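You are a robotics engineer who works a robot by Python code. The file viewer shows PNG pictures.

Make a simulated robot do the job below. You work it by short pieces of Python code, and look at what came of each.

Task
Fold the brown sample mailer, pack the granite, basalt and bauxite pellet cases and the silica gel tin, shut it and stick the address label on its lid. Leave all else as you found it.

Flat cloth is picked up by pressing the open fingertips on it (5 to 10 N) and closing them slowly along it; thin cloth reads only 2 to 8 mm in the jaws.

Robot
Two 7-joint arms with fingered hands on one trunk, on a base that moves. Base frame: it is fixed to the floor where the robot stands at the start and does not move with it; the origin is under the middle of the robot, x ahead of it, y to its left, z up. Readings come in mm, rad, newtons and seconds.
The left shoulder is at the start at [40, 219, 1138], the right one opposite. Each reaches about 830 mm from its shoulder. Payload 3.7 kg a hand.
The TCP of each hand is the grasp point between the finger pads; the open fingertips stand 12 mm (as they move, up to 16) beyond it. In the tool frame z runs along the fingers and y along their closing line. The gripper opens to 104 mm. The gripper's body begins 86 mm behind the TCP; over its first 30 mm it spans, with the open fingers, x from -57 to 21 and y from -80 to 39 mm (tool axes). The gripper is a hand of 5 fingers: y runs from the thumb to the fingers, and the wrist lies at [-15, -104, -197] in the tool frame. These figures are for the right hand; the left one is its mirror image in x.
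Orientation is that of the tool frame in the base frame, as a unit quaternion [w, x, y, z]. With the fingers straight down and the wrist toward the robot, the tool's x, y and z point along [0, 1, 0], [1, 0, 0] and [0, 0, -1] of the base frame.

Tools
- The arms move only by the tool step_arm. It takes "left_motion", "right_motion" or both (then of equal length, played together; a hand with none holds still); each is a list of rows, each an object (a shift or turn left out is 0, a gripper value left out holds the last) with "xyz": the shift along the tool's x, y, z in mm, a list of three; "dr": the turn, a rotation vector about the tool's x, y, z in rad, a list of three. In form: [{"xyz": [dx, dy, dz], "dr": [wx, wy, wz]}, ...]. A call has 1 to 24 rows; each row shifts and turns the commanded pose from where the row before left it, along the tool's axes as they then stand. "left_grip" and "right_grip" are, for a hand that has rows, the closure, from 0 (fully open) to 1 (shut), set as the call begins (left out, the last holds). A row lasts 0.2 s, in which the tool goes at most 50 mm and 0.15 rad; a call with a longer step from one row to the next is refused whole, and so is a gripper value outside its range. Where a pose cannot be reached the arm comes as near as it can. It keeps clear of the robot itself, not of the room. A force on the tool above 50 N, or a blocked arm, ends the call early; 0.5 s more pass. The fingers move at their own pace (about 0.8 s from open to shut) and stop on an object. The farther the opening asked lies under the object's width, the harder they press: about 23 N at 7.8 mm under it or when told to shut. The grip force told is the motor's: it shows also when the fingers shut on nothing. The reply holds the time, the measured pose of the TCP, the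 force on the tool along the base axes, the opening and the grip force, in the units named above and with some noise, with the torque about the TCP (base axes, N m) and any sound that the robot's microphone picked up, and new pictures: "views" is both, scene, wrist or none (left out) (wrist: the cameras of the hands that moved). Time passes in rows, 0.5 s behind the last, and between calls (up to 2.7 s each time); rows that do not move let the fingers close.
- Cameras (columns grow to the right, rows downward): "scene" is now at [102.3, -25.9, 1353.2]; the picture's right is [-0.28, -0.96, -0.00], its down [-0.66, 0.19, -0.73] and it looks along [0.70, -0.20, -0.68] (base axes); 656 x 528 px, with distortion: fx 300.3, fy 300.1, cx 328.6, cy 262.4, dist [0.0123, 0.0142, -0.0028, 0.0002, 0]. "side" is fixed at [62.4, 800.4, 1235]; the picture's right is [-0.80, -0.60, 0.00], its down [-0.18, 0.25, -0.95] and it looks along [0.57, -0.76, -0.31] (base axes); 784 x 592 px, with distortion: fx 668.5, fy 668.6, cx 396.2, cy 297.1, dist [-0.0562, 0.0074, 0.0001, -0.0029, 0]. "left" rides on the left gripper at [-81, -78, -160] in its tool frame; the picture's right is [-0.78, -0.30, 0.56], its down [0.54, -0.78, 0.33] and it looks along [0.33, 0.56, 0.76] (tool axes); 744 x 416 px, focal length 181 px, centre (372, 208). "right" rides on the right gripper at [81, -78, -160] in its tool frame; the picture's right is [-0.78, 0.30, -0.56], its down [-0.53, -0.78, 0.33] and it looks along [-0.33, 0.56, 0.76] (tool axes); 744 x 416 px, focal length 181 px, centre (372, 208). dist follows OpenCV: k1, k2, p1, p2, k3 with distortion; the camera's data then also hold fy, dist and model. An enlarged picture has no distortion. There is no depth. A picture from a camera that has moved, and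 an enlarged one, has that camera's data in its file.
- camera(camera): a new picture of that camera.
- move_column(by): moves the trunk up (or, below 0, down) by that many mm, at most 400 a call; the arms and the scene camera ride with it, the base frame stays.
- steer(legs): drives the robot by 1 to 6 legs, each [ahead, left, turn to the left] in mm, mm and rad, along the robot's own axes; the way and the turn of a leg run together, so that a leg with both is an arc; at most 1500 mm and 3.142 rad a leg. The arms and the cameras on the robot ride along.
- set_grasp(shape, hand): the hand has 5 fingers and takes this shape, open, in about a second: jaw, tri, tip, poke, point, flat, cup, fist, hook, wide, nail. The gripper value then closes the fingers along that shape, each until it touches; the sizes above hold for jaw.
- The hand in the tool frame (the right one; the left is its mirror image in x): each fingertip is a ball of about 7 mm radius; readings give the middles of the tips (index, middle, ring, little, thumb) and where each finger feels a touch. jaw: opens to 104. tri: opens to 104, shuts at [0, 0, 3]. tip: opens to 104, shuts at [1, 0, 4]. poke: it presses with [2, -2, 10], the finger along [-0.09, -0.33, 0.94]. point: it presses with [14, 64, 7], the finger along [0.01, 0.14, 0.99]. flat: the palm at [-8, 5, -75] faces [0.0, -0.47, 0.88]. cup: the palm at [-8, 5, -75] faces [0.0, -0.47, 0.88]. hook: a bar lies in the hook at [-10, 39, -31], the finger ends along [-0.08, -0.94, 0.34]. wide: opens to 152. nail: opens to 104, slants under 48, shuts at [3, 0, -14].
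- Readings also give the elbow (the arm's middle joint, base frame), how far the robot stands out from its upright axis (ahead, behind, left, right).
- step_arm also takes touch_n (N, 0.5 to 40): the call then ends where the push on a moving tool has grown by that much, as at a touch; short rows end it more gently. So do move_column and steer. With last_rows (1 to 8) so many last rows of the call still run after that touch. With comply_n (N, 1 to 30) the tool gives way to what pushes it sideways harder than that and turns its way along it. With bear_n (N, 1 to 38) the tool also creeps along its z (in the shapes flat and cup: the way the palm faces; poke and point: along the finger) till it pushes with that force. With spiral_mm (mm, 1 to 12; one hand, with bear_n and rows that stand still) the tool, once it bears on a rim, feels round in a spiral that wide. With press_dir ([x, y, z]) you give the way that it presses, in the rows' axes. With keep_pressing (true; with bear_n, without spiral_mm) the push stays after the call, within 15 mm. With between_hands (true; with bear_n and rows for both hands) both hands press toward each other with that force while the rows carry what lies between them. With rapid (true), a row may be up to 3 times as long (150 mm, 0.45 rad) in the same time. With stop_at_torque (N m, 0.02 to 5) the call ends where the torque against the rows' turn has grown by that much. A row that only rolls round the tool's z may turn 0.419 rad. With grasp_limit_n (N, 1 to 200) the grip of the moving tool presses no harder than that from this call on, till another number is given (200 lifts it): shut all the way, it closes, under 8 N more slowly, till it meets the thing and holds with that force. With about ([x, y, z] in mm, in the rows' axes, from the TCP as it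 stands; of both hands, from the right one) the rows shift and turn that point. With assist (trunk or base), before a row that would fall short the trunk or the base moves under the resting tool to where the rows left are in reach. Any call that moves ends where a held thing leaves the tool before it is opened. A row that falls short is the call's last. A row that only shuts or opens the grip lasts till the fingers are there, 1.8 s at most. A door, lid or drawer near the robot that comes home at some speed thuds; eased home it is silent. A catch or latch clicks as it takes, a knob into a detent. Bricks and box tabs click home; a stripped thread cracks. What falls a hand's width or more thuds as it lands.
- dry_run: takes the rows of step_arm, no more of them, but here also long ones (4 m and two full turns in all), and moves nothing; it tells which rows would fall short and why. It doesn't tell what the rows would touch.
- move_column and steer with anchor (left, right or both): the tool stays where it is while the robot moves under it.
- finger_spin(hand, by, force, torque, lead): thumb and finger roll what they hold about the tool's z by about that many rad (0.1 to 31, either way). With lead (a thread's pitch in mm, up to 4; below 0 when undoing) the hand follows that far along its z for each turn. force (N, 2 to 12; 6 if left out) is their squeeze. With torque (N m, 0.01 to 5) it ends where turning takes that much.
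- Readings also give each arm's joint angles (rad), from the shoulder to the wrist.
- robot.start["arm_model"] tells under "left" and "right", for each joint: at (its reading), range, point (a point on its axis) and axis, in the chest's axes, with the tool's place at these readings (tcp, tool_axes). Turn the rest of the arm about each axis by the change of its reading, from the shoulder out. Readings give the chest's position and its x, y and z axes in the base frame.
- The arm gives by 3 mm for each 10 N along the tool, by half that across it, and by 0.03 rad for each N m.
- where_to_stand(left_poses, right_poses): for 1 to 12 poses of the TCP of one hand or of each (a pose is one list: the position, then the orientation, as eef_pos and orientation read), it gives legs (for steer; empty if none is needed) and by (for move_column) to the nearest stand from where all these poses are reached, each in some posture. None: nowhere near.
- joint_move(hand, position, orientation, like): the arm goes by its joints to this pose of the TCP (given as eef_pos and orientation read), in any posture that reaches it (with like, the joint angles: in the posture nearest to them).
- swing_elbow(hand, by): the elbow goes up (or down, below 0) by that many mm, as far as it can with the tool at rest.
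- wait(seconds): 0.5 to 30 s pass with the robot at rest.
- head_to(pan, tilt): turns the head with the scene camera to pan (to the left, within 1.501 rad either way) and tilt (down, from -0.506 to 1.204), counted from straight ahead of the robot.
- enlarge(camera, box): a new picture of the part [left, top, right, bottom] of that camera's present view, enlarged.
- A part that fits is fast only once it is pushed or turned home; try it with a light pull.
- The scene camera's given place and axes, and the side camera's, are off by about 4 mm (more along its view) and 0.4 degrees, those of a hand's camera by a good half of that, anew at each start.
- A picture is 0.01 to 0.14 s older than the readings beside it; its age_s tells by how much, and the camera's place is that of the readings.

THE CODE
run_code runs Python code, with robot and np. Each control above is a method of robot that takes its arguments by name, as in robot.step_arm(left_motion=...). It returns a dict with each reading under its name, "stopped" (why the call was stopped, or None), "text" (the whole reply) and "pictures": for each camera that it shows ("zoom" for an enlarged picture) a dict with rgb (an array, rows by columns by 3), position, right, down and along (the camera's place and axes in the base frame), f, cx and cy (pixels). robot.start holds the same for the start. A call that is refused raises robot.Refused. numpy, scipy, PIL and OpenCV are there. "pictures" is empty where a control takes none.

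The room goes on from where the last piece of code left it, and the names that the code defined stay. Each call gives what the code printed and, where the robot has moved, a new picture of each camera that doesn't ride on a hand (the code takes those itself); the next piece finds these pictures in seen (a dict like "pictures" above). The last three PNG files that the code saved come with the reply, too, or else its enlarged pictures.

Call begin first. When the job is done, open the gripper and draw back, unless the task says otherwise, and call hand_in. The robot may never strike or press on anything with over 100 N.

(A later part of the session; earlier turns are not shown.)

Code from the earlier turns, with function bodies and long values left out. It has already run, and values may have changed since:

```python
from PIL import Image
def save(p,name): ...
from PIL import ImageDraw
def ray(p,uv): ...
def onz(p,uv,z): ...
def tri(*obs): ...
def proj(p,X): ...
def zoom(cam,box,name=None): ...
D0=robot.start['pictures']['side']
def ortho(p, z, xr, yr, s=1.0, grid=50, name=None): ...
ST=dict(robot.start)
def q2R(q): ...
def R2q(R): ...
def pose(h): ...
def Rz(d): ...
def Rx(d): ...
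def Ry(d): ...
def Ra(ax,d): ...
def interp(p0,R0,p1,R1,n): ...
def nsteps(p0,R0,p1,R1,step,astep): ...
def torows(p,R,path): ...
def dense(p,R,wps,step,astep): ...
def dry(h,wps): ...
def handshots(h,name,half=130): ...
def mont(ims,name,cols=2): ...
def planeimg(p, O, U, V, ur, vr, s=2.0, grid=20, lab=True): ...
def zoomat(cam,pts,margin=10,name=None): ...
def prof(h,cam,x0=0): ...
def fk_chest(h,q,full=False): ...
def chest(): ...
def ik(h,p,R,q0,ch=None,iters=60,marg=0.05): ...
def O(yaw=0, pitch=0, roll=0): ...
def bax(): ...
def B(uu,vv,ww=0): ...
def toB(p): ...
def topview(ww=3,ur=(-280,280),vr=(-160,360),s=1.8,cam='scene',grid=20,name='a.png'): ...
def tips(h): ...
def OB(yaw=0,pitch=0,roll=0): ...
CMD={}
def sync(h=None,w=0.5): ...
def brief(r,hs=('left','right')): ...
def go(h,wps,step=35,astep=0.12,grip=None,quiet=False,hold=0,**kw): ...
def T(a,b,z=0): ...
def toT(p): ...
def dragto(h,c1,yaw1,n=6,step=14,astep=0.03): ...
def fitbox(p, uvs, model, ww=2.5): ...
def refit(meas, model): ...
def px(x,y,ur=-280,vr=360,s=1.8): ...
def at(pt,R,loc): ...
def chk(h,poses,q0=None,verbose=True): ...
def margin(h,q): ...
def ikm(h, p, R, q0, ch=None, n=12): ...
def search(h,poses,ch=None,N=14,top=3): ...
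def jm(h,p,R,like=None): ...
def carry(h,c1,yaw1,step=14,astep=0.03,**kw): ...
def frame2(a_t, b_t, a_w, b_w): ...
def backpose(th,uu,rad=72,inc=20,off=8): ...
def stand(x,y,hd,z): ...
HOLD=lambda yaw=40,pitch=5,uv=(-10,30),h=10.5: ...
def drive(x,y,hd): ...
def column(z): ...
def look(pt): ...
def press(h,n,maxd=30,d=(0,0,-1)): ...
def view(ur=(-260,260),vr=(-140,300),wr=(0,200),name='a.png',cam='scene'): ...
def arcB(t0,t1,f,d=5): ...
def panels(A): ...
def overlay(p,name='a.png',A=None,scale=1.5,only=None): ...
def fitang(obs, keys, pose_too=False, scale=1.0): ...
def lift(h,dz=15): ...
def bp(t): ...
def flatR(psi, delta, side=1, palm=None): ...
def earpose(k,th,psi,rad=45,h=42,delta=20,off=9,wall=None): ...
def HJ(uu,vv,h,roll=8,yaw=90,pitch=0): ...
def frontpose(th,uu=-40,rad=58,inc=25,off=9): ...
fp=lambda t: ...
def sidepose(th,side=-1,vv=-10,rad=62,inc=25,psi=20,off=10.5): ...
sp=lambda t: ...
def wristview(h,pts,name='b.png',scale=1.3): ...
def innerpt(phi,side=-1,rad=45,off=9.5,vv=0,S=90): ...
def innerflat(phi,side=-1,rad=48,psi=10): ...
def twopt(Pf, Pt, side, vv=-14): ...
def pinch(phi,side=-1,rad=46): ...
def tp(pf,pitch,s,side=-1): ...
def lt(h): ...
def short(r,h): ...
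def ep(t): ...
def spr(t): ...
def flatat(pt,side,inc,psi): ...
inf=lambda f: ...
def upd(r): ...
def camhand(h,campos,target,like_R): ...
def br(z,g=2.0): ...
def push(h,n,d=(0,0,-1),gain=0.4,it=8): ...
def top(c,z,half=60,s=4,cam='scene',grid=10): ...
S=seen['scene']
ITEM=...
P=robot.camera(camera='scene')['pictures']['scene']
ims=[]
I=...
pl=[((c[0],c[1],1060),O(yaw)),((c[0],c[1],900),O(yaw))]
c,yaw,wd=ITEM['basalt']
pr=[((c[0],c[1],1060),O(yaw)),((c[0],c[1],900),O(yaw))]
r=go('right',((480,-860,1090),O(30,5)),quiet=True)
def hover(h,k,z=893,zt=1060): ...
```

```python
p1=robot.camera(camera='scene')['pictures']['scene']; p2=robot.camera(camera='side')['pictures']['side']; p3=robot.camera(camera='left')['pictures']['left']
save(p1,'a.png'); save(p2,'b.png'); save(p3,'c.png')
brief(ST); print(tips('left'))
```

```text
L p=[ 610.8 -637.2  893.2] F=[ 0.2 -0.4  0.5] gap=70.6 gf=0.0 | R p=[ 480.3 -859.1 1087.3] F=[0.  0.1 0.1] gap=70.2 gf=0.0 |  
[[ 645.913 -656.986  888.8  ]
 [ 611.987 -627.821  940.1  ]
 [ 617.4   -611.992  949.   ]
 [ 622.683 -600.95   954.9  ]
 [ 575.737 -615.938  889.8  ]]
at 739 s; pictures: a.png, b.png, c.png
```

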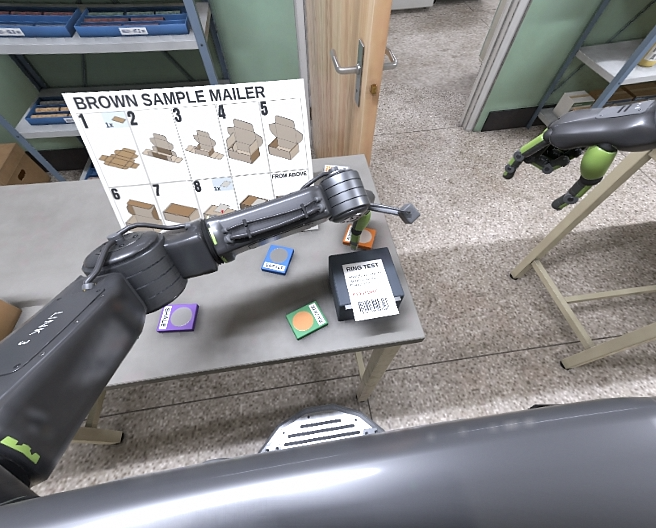

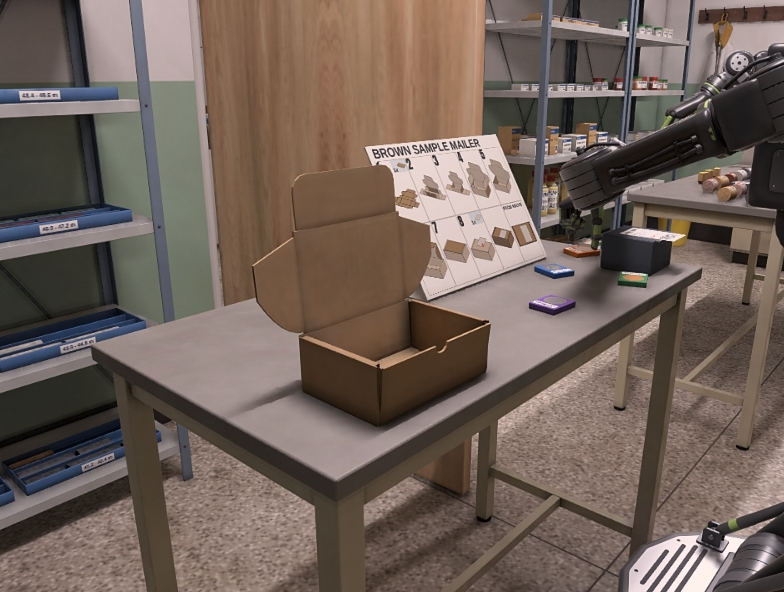

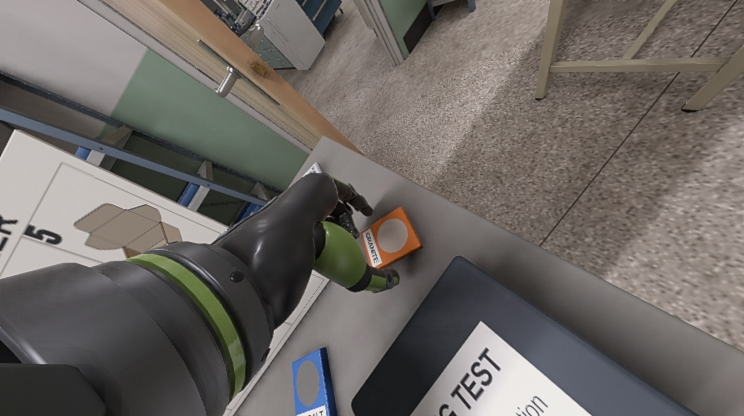

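```python
h='left'; sync(h)
p,R=CMD[h]; yv=R[:,1]
tgt=np.array([611,-636.8,873.5])+1.5*yv
r=go(h,(np.array([tgt[0],tgt[1],892]),O(-30.2)),quiet=True)
r=go(h,(tgt,O(-30.2)),step=3,touch_n=3)
print(tips(h)[[0,4]],ST.get('left_touch'))
pts=[(611+a,-637+b,zz) for a in(-55,55) for b in(-55,55) for zz in(860,900)]
zs=[zoomat(cam,pts,3) for cam in('scene',h)]
mont([Image.fromarray(z['rgb']) for z in zs],'a.png')
```

```text
L p=[ 612.8 -638.1  872.6] F=[-0.8  0.8 -1.2] gap=70.6 gf=0.1 |  
     err [ 0.5 -0.5 -0.9] 0.2
[[ 647.901 -657.883  868.09 ]
 [ 577.728 -616.835  869.311]] [None, None, [32.2, 93.2, -16.4], None, None]
at 741 s; pictures: scene, side, a.png
```

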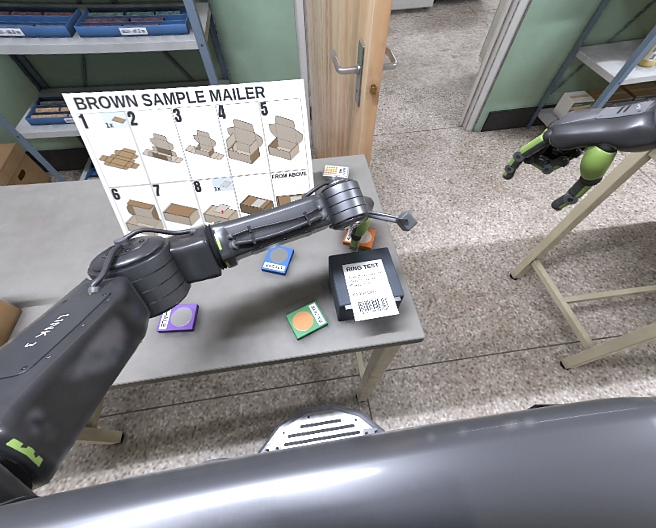

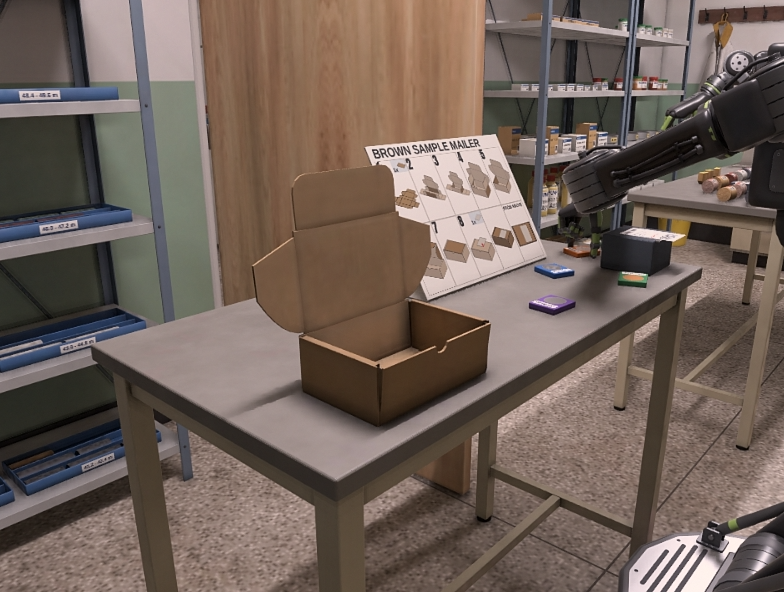

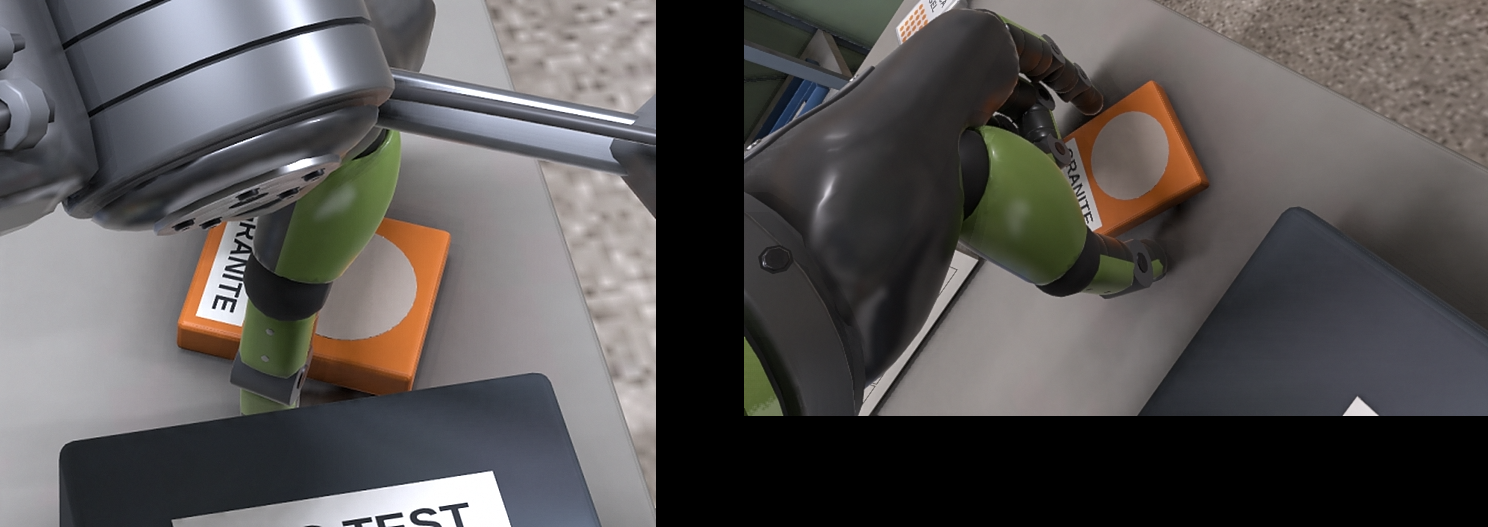

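```python
for k in ['left_touch','right_touch','heard']: ST.pop(k,None)
r=go(h,[(None,None)],grip=0.47,quiet=True)
r=go(h,[(None,None)],grip=0.8,hold=3,grasp_limit_n=12)
print(tips(h)[[0,4]],r.get('left_touch'))
p,R=CMD[h]
r=go(h,(p+[0,0,30],R),step=6)
zs=[zoomat(cam,[(611+a,-637+b,zz) for a in(-55,55) for b in(-55,55) for zz in(860,930)],3) for cam in('scene',h,'side')]
mont([Image.fromarray(z['rgb']) for z in zs],'a.png')
```

```text
L p=[ 611.5 -638.4  872.4] F=[ 0.4 -0.3  0.9] gap=47.9 gf=12.2 |  left_mean force: [0.05, -0.08, 0.18] / left_touch: [[-0.2, 27.5, 4.3], -, -, -, [-0.5, -26.4, 3.4]] / right_mean force: [0.01, -0.01, -0.03]
     err [-0.8 -0.8 -1.1] 0.2
[[ 638.017 -654.448  869.016]
 [ 584.125 -622.203  869.887]] [[-0.2, 27.5, 4.3], None, None, None, [-0.5, -26.4, 3.4]]
L p=[ 612.6 -637.7  903.8] F=[-0.1  0.6 -1.1] gap=47.9 gf=12.1 |  left_touch: [[-0.4, 27.1, 3.8], -, -, -, [-0.5, -27.0, 3.5]]
     err [ 0.3 -0.1  0.3] 0.1
at 746 s; pictures: scene, side, a.png
```

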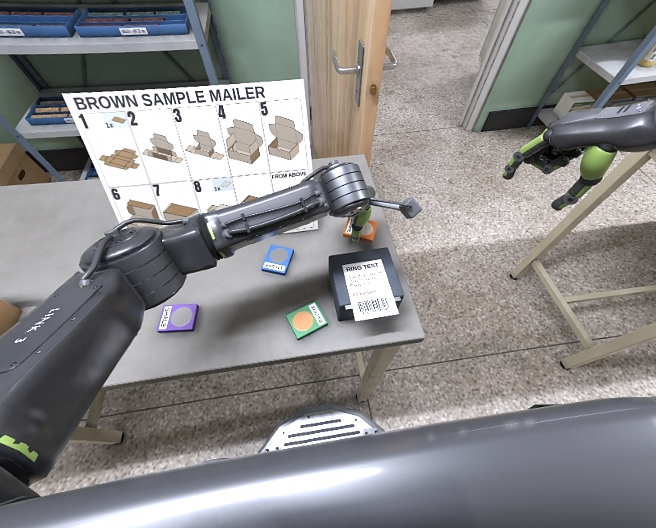

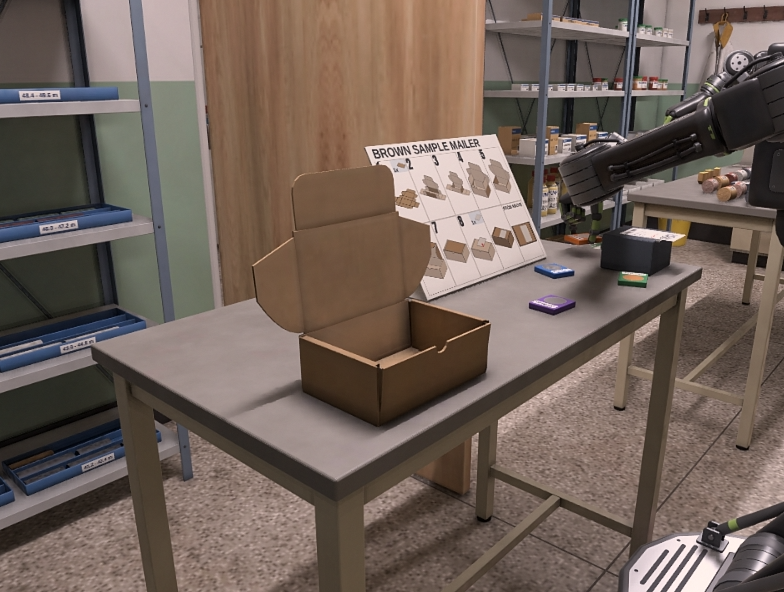

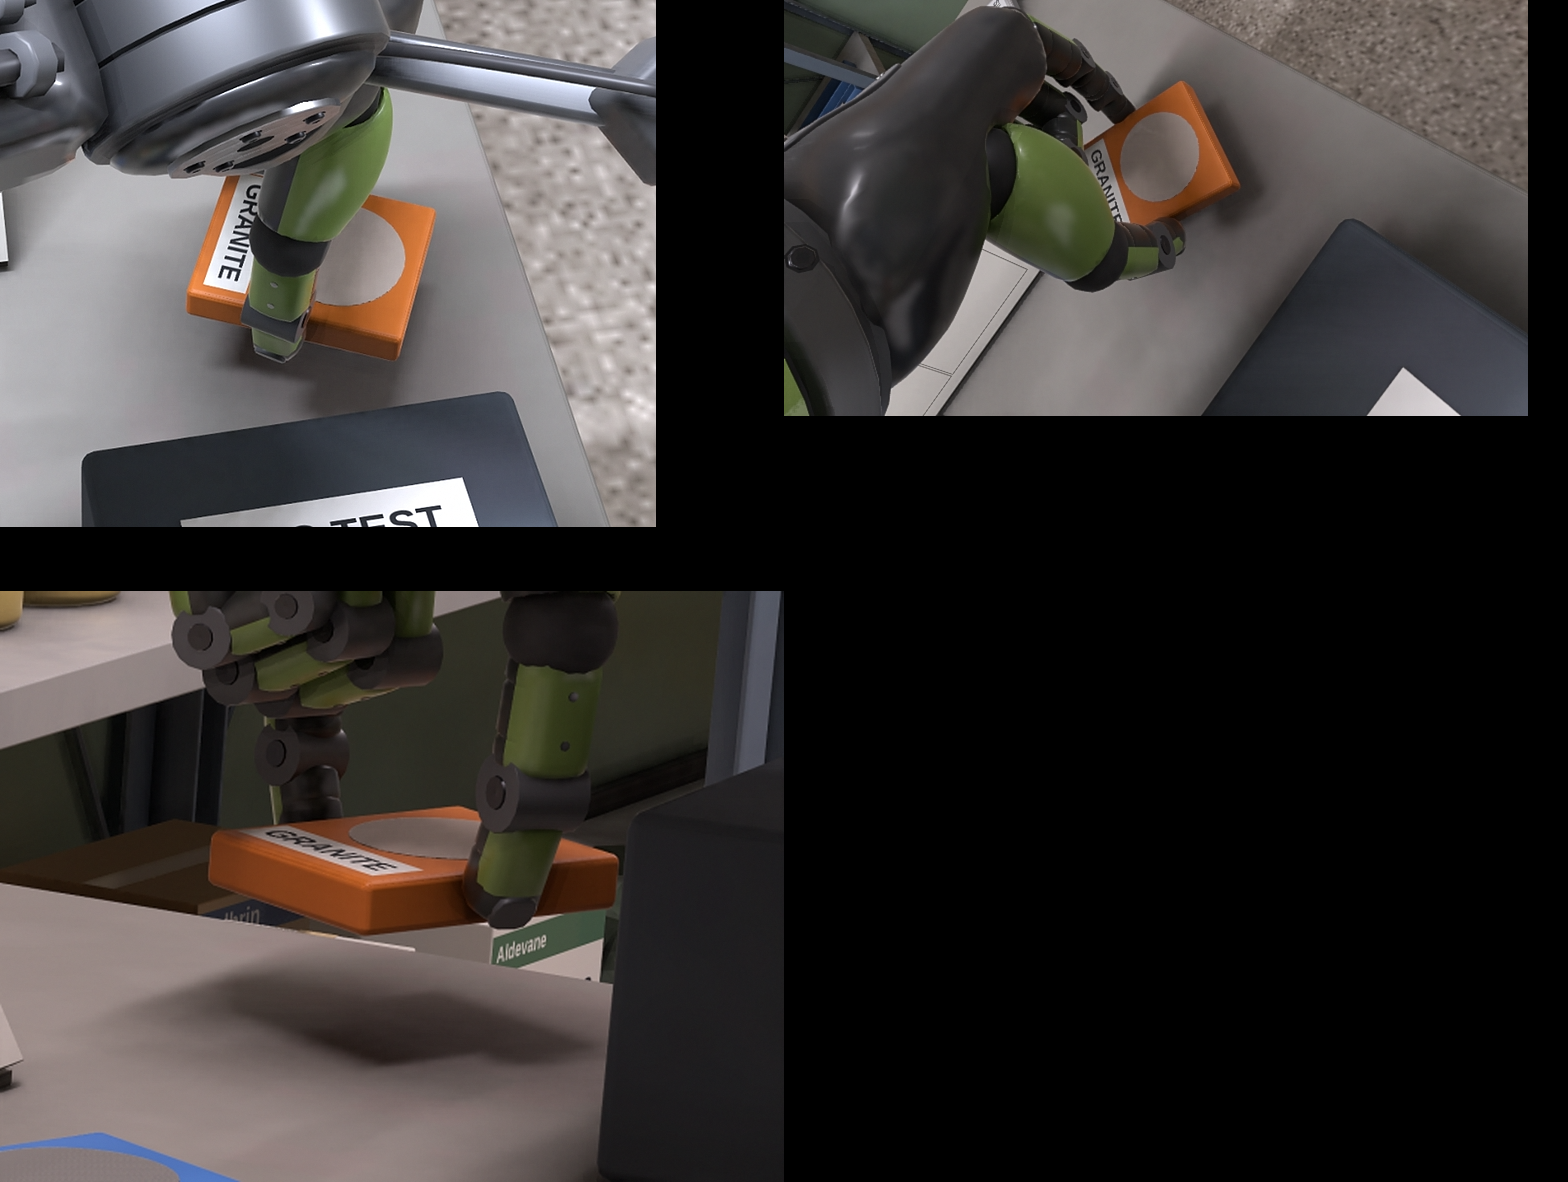

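```python
p,R=CMD['left']
r=go('left',[(p+[0,0,120],R)],step=15,quiet=True)
print(chk('left',[((520,-450,1070),O(-20)),((470,-150,1080),O(-5))]))
r=go('left',[((520,-450,1070),O(-20)),((470,-150,1080),O(-5))],step=25,astep=0.06)
print(ST['left_joint angles'])
c,yaw,wd=ITEM['basalt']
print(chk('right',[((c[0]-40,c[1]-100,1060),O(yaw-10)),((c[0],c[1],1060),O(yaw)),((c[0],c[1],893),O(yaw)),((c[0],c[1],873),O(yaw))]))
```

```text
[ 520 -450 1070] e=0.000 [ 1.29  0.45 -1.09  2.25  0.91 -1.86  1.24] elbow [ 478. -139. 1144.]
[ 470 -150 1080] e=0.056 [ 2.36  1.75 -1.98  2.46  1.37 -1.43  0.74] elbow [ 193.   84. 1186.]
[ 2.357  1.747 -1.98   2.463  1.371 -1.431  0.743]
L p=[ 499.6 -311.  1075.4] F=[0.1 0.  0.4] gap=47.8 gf=12.0 |  left_touch: [[-1.0, 27.1, 3.5], -, -, -, [0.3, -27.2, 3.2]] / left hand out of reach, approached as far as the arm can: row 16 (row 16: joint 4 at its end (1 is at the shoulder); short by 24.0 mm and 0.017 rad)
     err [  29.6 -161.    -4.6] 8.1
[1.344, 1.009, -1.045, 2.508, 1.141, -1.682, 1.237]
[ 554. -546. 1060.] e=0.000 [ 1.01  0.51 -0.71  2.    1.19 -1.6   0.12] elbow [ 374. -834. 1081.]
[ 594. -446. 1060.] e=0.000 [ 1.13  0.22 -0.84  1.68  1.15 -1.53 -0.04] elbow [ 423. -750. 1097.]
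[ 594. -446.  893.] e=0.000 [ 0.84  0.27 -0.97  1.6   0.97 -1.23 -0.2 ] elbow [ 371. -759. 1019.]
[ 594. -446.  873.] e=0.000 [ 0.81  0.27 -0.99  1.57  0.96 -1.19 -0.23] elbow [ 365. -758. 1012.]
[ 0.809  0.268 -0.985  1.569  0.955 -1.187 -0.229]
at 752 s; pictures: scene, side
```

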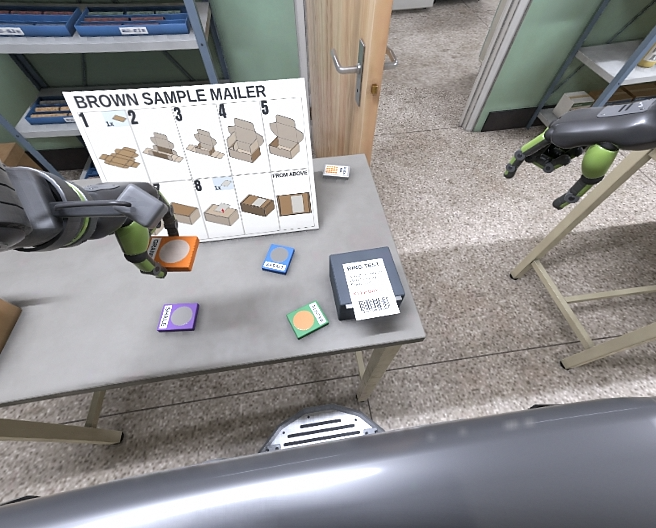

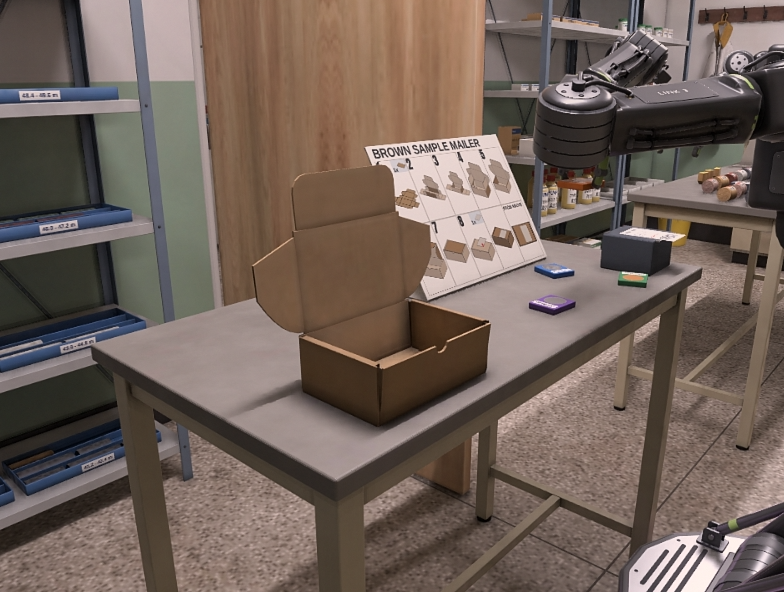

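```python
sync()
r=go('left',[((570,-290,1070),O(-10)),((570,-160,1070),O(-5))],step=25,astep=0.06)
print(ST['left_joint angles'])
c,yaw,wd=ITEM['basalt']
r=go('right',[((c[0]-40,c[1]-130,1070),O(yaw-10))],step=30)
hover('right','basalt')
```

```text
L p=[ 568.2 -161.8 1071.8] F=[-0.7 -0.3 -1.5] gap=47.8 gf=12.1 |  left_touch: [[0.3, 27.2, 4.0], -, -, -, [0.0, -26.6, 2.6]]
     err [-1.8 -1.8  1.8] 0.3
[1.25, 1.442, -1.018, 2.238, 1.223, -1.325, 0.81]
R p=[ 555.2 -576.4 1072.3] F=[-0.2 -0.5  0.3] gap=70.2 gf=0.0 |  left_touch: [[-0.4, 27.3, 4.5], -, -, -, [0.5, -27.3, 3.8]]
     err [ 1.7 -0.9  2.3] 0.1
R p=[ 593.6 -444.7  893.1] F=[0.5 0.9 0. ] gap=70.2 gf=0.1 |  left_touch: [[0.4, 27.4, 3.5], -, -, -, [0.2, -27.8, 3.3]]
     err [0.1 0.8 0.1] 0.1
[0.876, 0.298, -1.028, 1.614, 1.002, -1.194, -0.166] [[ 610.785 -408.214  888.179]
 [ 574.447 -481.511  890.119]]
at 764 s; pictures: scene, side, a.png
```

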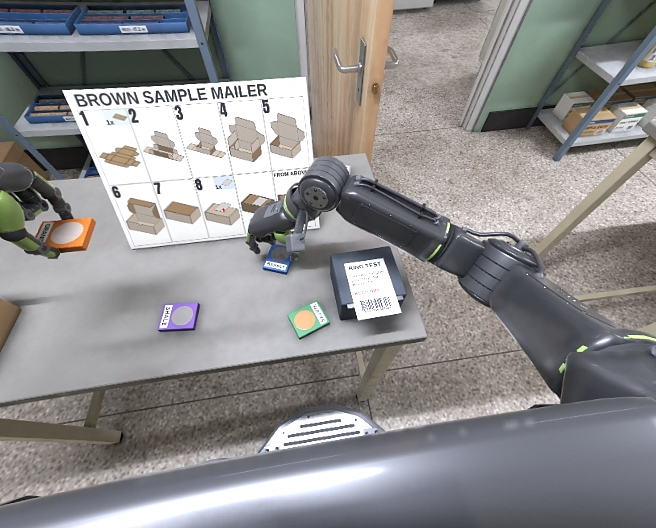

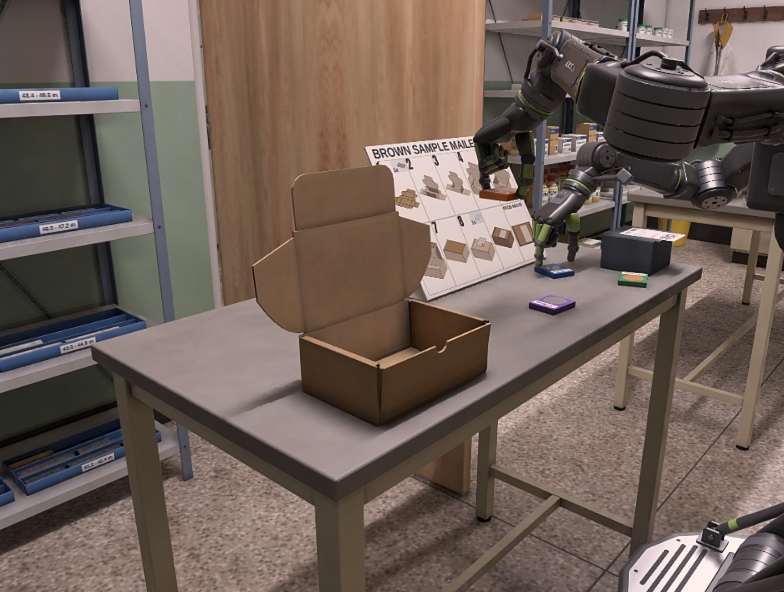

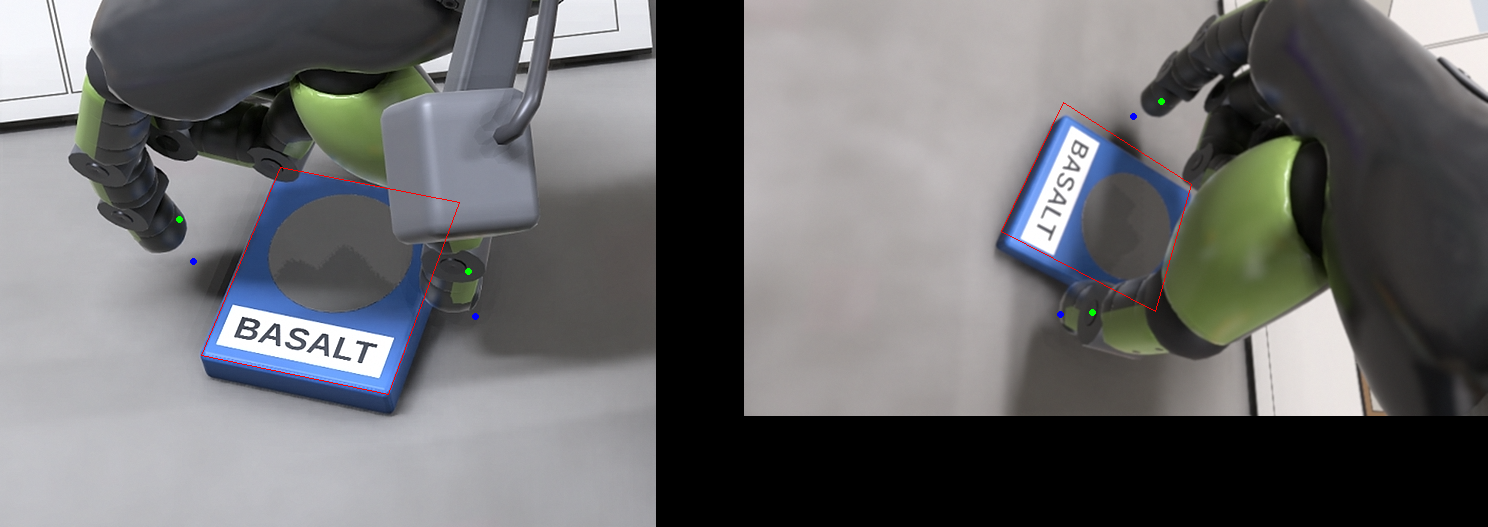

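```python
def grab(h,k,shift=0,sx=0,z=873.5,n=12):
    c,yaw,wd=ITEM[k]; R=O(yaw); tgt=np.array([c[0],c[1],z])+shift*R[:,1]+sx*R[:,0]
    r=go(h,(np.array([tgt[0],tgt[1],892]),R),quiet=True)
    r=go(h,(tgt,R),step=3,touch_n=3)
    if r['stopped']: return r
    r=go(h,[(None,None)],grip=(106-(wd+6))/100,quiet=True)
    r=go(h,[(None,None)],grip=0.8,hold=3,grasp_limit_n=n)
    p,R=CMD[h]
    r=go(h,(p+[0,0,30],R),step=6)
    zs=[zoomat(cam,[(c[0]+a,c[1]+b,zz) for a in(-55,55) for b in(-55,55) for zz in(860,930)],3) for cam in('scene',h)]
    mont([Image.fromarray(z['rgb']) for z in zs],'a.png')
    return r
r=grab('right','basalt',-4)
```

```text
R p=[ 590.4 -448.6  874.9] F=[ 1.1  1.7 -0.2] gap=70.2 gf=0.1 |  left_touch: [[-0.2, 27.4, 3.5], -, -, -, [0.5, -27.9, 2.9]]
     err [-1.3  0.5  1.4] 0.2
R p=[ 591.4 -447.9  872.8] F=[ 0.7 -0.1 -0.4] gap=47.6 gf=11.9 |  left_mean force: [0.07, 0.12, -0.21] / left_touch: [[-0.6, 27.0, 2.9], -, -, -, [0.3, -27.2, 3.4]] / right_mean force: [-0.23, 0.21, 0.06] / right_touch: [[0.0, 27.3, 3.1], -, -, -, [-0.2, -27.4, 3.3]]
     err [-0.3  1.2 -0.7] 0.1
R p=[ 590.3 -448.3  903.9] F=[-0.6 -1.2 -1. ] gap=47.6 gf=12.3 |  left_touch: [[-0.3, 26.9, 4.1], -, -, -, [0.7, -27.5, 2.9]] / right_touch: [[-0.5, 26.8, 3.8], -, -, -, [0.1, -27.2, 2.8]]
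     err [-1.4  0.8  0.4] 0.2
at 770 s; pictures: scene, side, a.png
```

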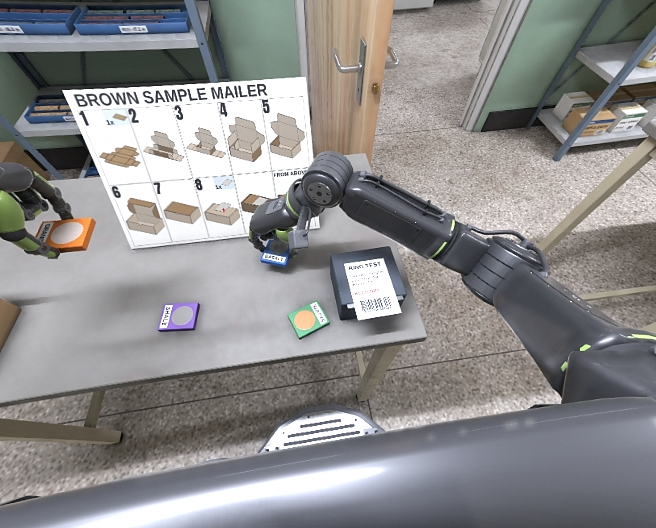

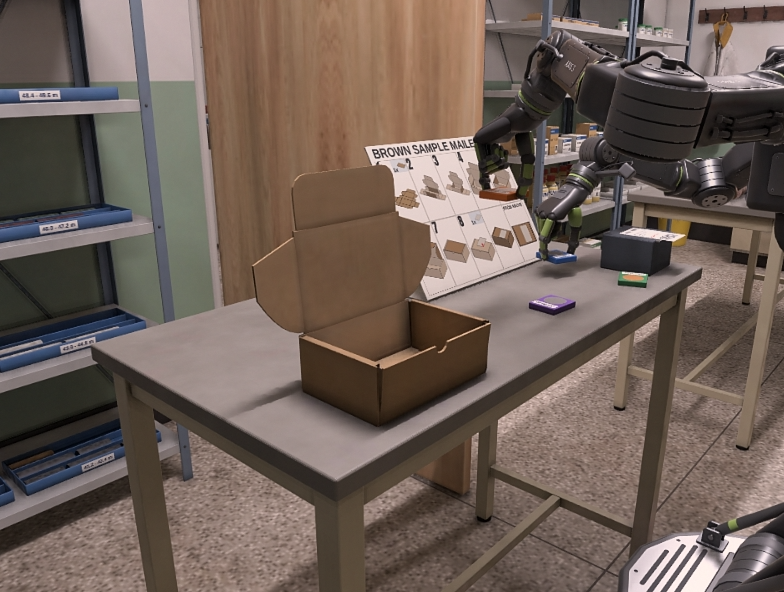

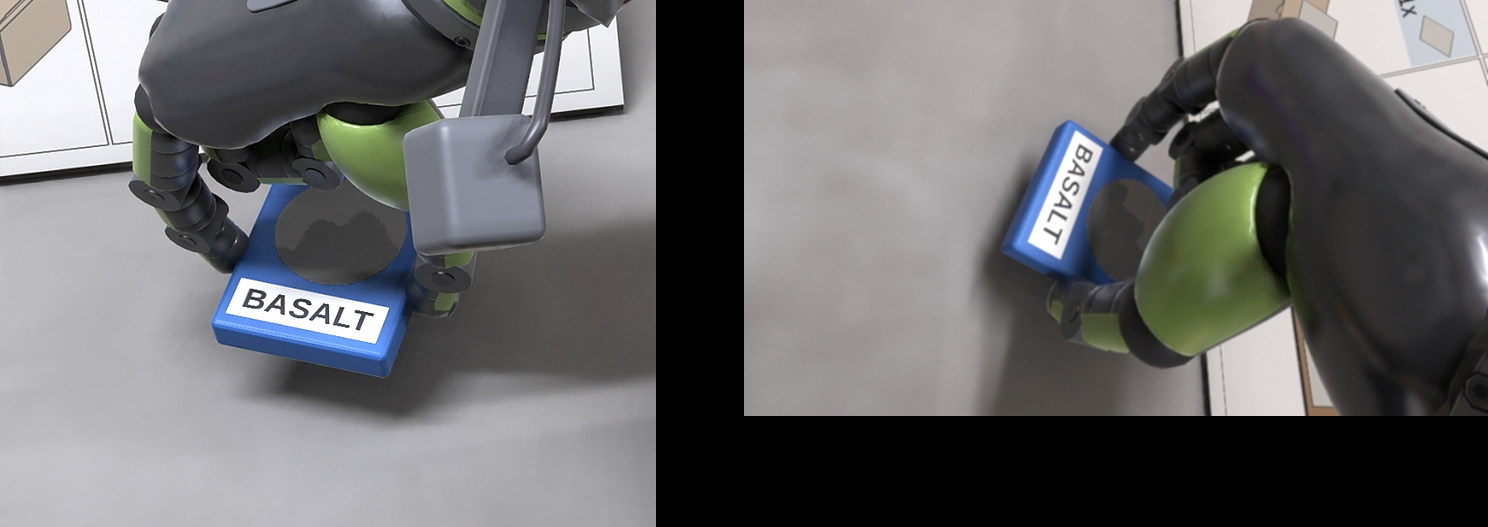

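```python
p,R=CMD['right']
r=go('right',[(p+[-10,0,120],R)],step=15,quiet=True)
r=go('right',[((550,-600,1070),O(30)),((540,-760,1070),O(5))],step=25,astep=0.06)
print(ST['right_joint angles'])
zs=[zoomat('side',[pose(h)[0]+[a,b,c] for a in(-55,55) for b in(-55,55) for c in(-30,50)],3) for h in('left','right')]
zs+=[zoomat(h,[pose(h)[0]+[a,b,c] for a in(-55,55) for b in(-55,55) for c in(-10,20)],3) for h in('left','right')]
mont([Image.fromarray(z['rgb']) for z in zs],'a.png')
print(ST['robot x, y, heading'],ST['stands out'])
```

```text
R p=[ 538.3 -760.6 1069.3] F=[0.7 0.5 0. ] gap=47.6 gf=12.3 |  left_touch: [[-0.6, 27.1, 4.3], -, -, -, [-0.1, -26.8, 3.0]] / right_touch: [[0.1, 27.1, 4.2], -, -, -, [1.6, -27.2, 3.3]]
     err [-1.7 -0.6 -0.7] 0.2
[0.852, 1.086, -0.497, 2.175, 1.122, -1.564, 0.614]
[121.8, -445.7, -0.091] [496.0, 306.0, 601.0, 574.0]
at 777 s; pictures: scene, side, a.png
```

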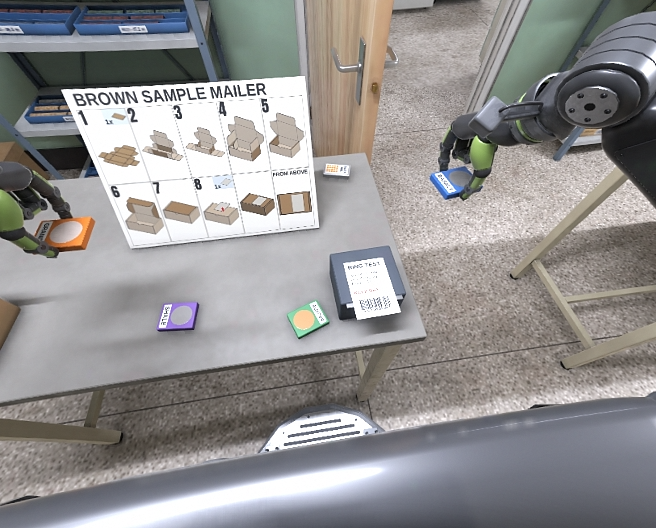

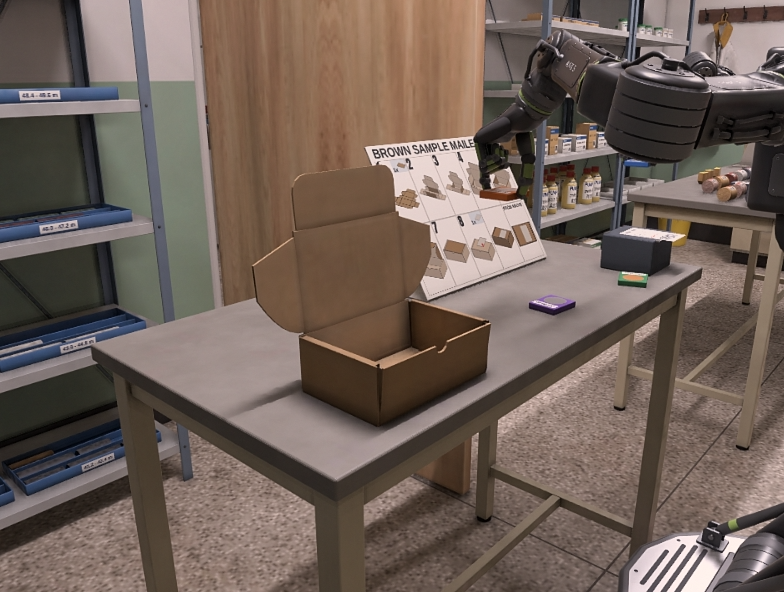

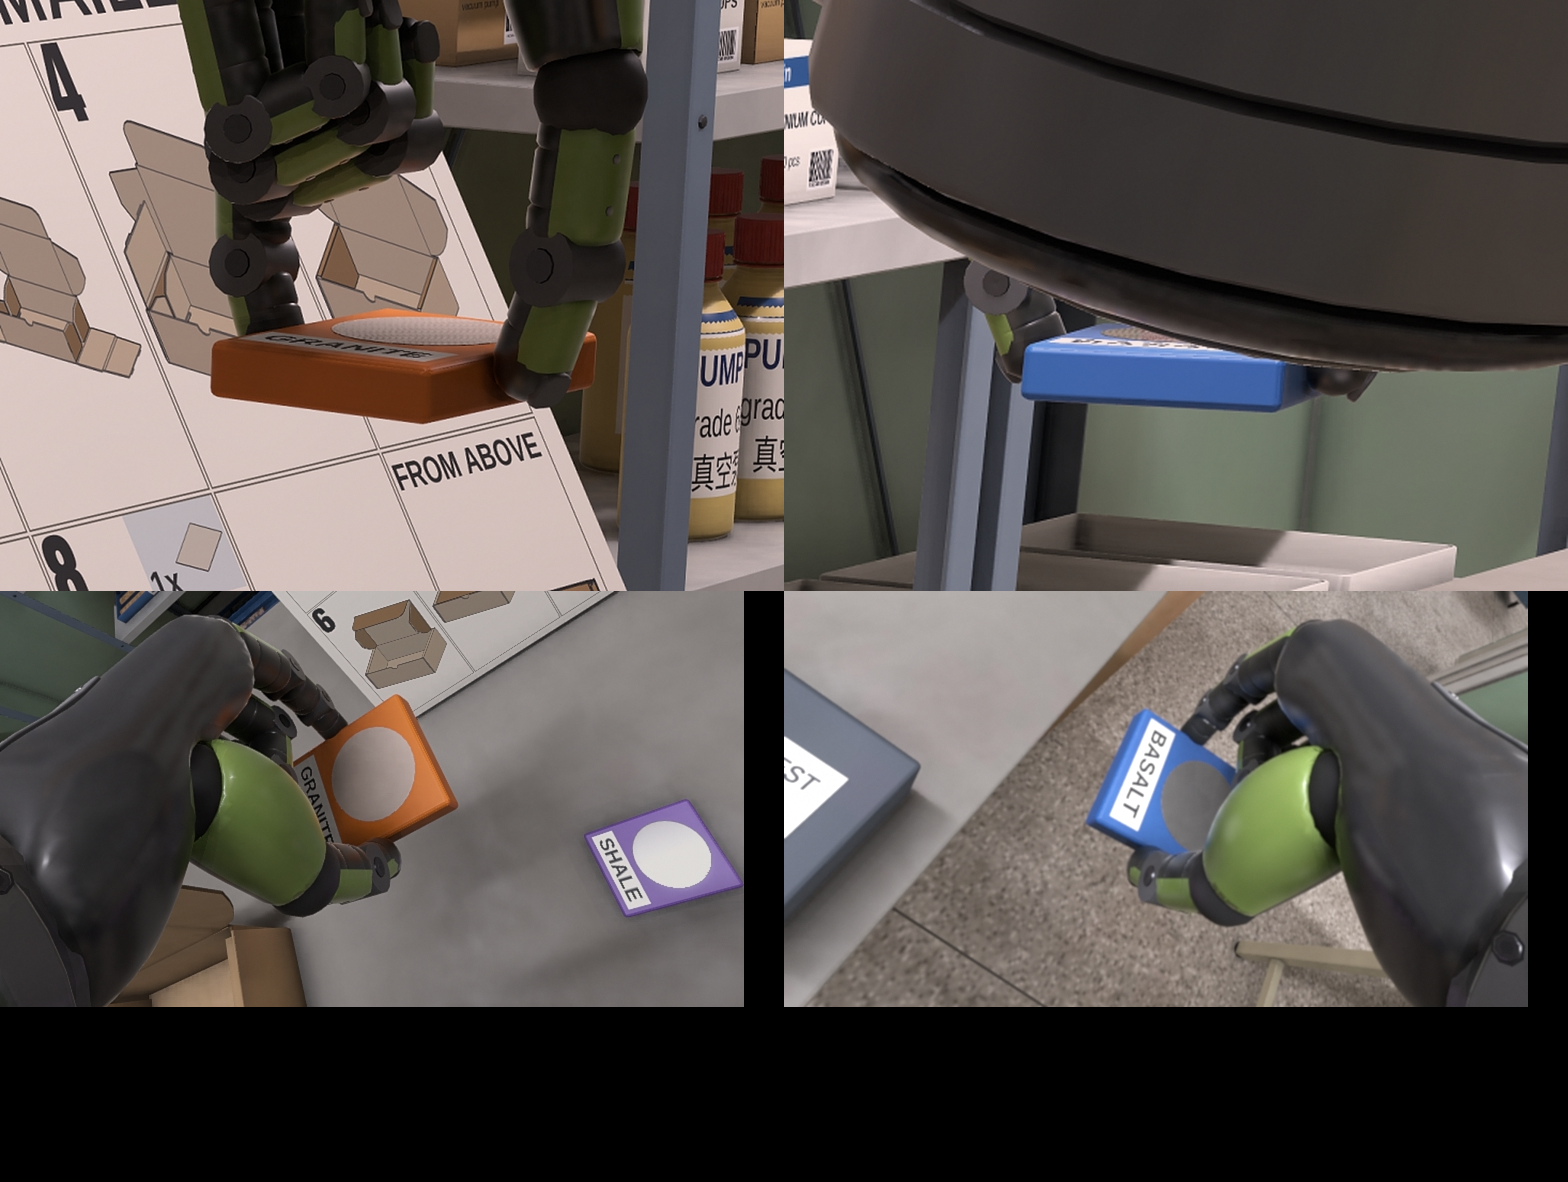

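```python
print(ST['left_elbow'],ST['right_elbow'])
r=drive(5,-440,-5.2)
r=drive(30,185,-5.2)
look(B(0,0,30))
print(ST['left_elbow'],ST['right_elbow'])
```

```text
[268.9, 71.4, 1206.3] [240.8, -958.3, 1126.1]
L p=[ 452.4 -155.2 1071. ] F=[-0.2 -0.6 -1.5] gap=47.8 gf=12.1 | R p=[ 422.2 -754.1 1070.4] F=[-1.   0.3 -0.4] gap=47.6 gf=11.7 |  left_touch: [[-0.3, 27.3, 3.3], -, -, -, [0.0, -26.9, 3.5]] / right_touch: [[0.1, 27.0, 4.0], -, -, -, [1.2, -27.1, 2.5]]
[6.9, -439.2, -0.095] [7.2, -439.8, 1214.1] [496.0, 306.0, 601.0, 573.0]
L p=[ 482.3  449.4 1070.4] F=[-0.1 -0.2  0.1] gap=47.8 gf=11.6 | R p=[ 445.1 -148.1 1068.6] F=[-0.1  0.3 -0.5] gap=47.6 gf=11.6 |  left_touch: [[-0.1, 26.5, 3.9], -, -, -, [0.7, -27.1, 3.5]] / right_touch: [[0.3, 26.8, 4.2], -, -, -, [0.6, -27.2, 2.8]]
[27.5, 166.6, -0.11] [32.9, 170.5, 1212.9] [496.0, 306.0, 602.0, 573.0]
[187.7, 687.1, 1208.4] [146.8, -340.1, 1126.2]
at 786 s; pictures: scene, side
```

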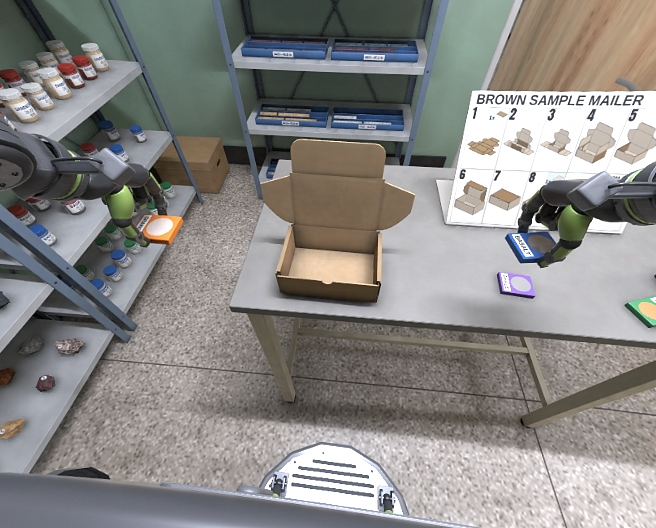

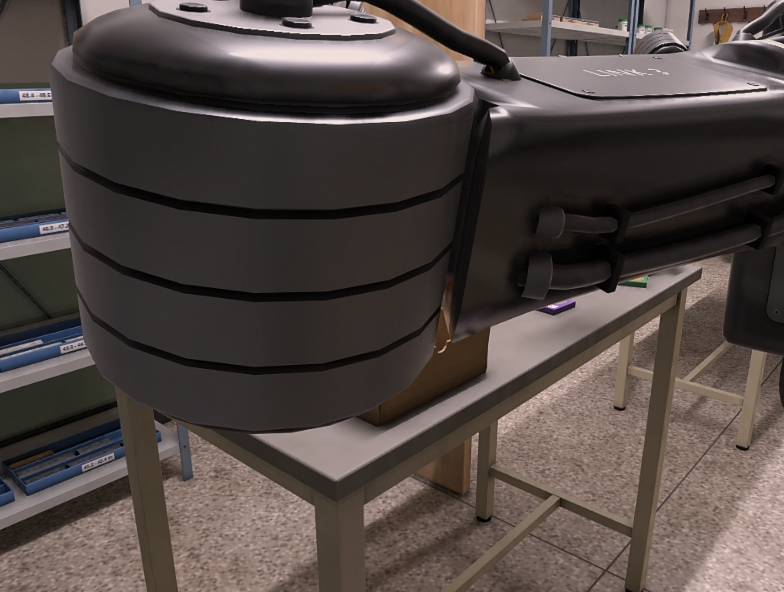

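```python
sync()
u,v,w=bax()
z=view((-190,190),(-90,140),(0,280),None); overlay(z,'a.png')
print(chk('left',[(B(-150,-30,200),OB(0)),(B(34,3,200),OB(0)),(B(34,3,100),OB(0)),(B(34,3,16),OB(0))]))
print(chk('right',[(B(150,-30,200),OB(0)),(B(-36,3,200),OB(0)),(B(-36,3,100),OB(0)),(B(-36,3,16),OB(0))]))
```

```text
[ 527.  316. 1060.] e=0.000 [ 1.31  0.92 -1.1   2.11  0.99 -1.58  1.06] elbow [ 322.  603. 1169.]
[ 539.  130. 1060.] e=0.000 [ 1.41  0.33 -1.24  1.79  0.83 -1.72  1.27] elbow [ 406.  435. 1171.]
[539. 130. 960.] e=0.000 [ 1.24  0.35 -1.37  1.78  0.65 -1.57  1.32] elbow [ 393.  444. 1120.]
[539. 130. 876.] e=0.000 [ 1.11  0.35 -1.46  1.69  0.51 -1.42  1.36] elbow [ 378.  444. 1081.]
[ 1.113  0.347 -1.461  1.692  0.508 -1.42   1.365]
[ 494.   18. 1060.] e=0.000 [ 1.11  0.49 -0.87  2.06  0.71 -1.92  1.06] elbow [ 295. -214. 1100.]
[ 547.  199. 1060.] e=0.000 [ 1.27 -0.04 -1.07  1.54  0.54 -1.86  1.16] elbow [ 354.  -54. 1130.]
[547. 199. 960.] e=0.000 [ 1.1   0.01 -1.2   1.53  0.43 -1.69  1.22] elbow [ 335.  -65. 1078.]
[547. 199. 876.] e=0.000 [ 0.98  0.02 -1.29  1.44  0.33 -1.52  1.26] elbow [ 315.  -67. 1043.]
[ 0.981  0.019 -1.289  1.437  0.327 -1.519  1.26 ]
at 786 s; pictures: scene, side, a.png
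```

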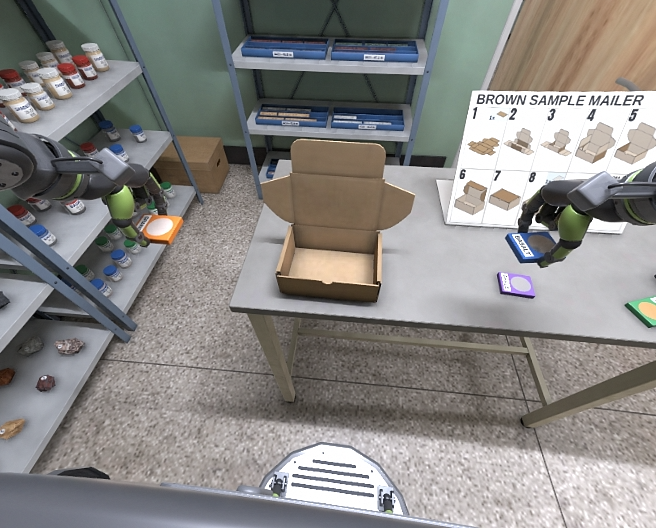

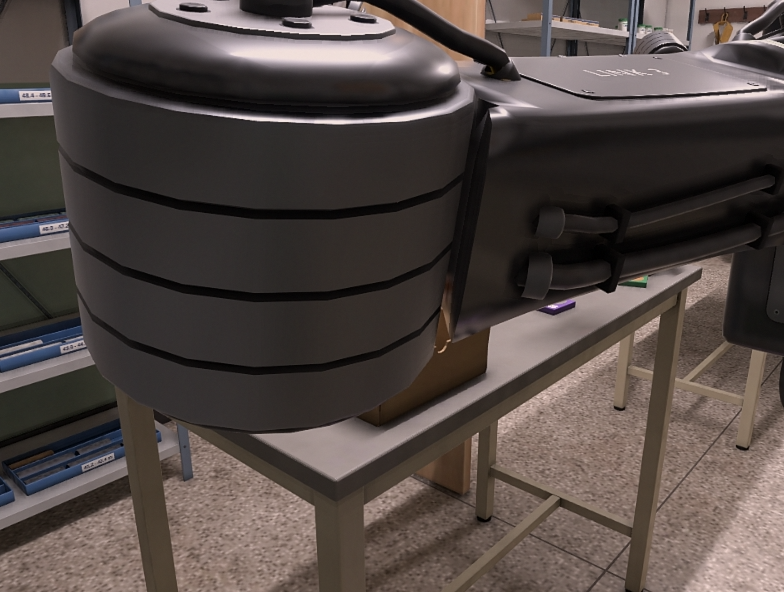

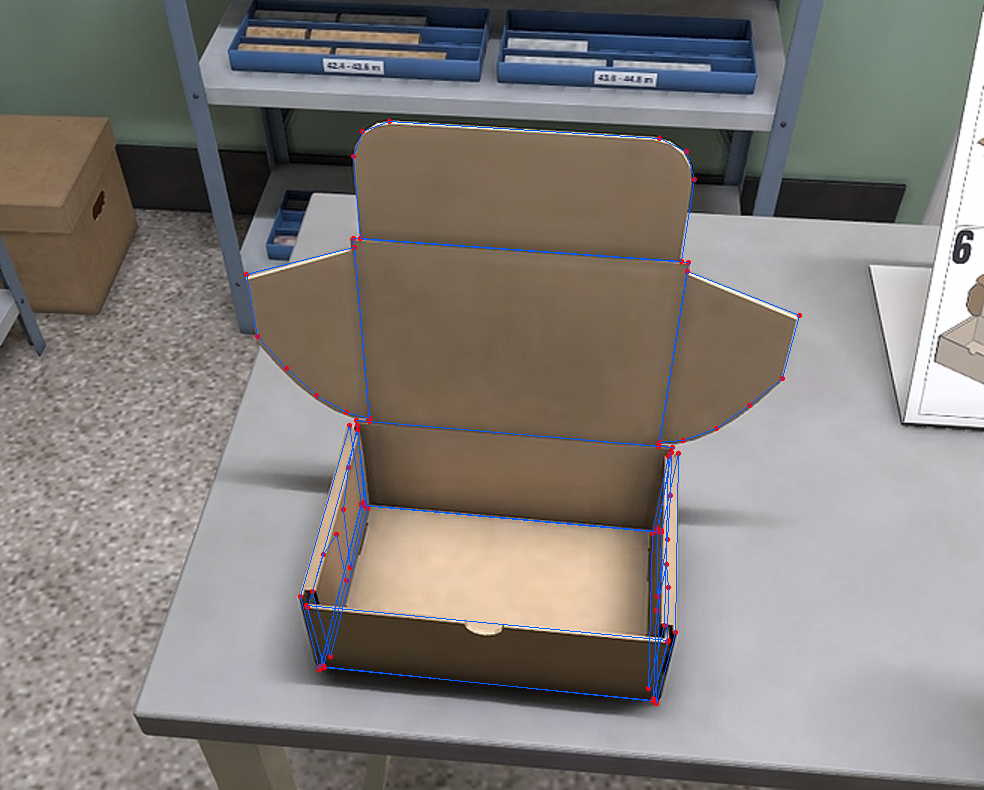

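```python
h='left'
r=go(h,[(B(-150,-30,200),OB(0)),(B(34,0,160),OB(0))],step=25,astep=0.06,quiet=True)
r=go(h,[(B(34,2,95),OB(0))],step=12,quiet=True); sync(h)
r=go(h,[(B(34,2,40),OB(0))],step=5,touch_n=3)
z=view((-120,120),(-90,100),(0,120),None); z2=zoomat(h,[B(a,b,c) for a in(-100,100) for b in(-70,70) for c in(0,75)],3)
mont([Image.fromarray(z['rgb']),Image.fromarray(z2['rgb'])],'a.png')
```

```text
L p=[537.9 128.6 899. ] F=[-0.5 -0.2  0.3] gap=47.4 gf=12.0 |  left_touch: [[-0.2, 27.2, 4.0], -, -, -, [0.0, -26.5, 3.4]] / right_touch: [[0.6, 26.7, 3.7], -, -, -, [1.3, -27.8, 3.3]]
     err [-0.5 -1.4 -1. ] 0.2
at 795 s; pictures: scene, side, a.png
```

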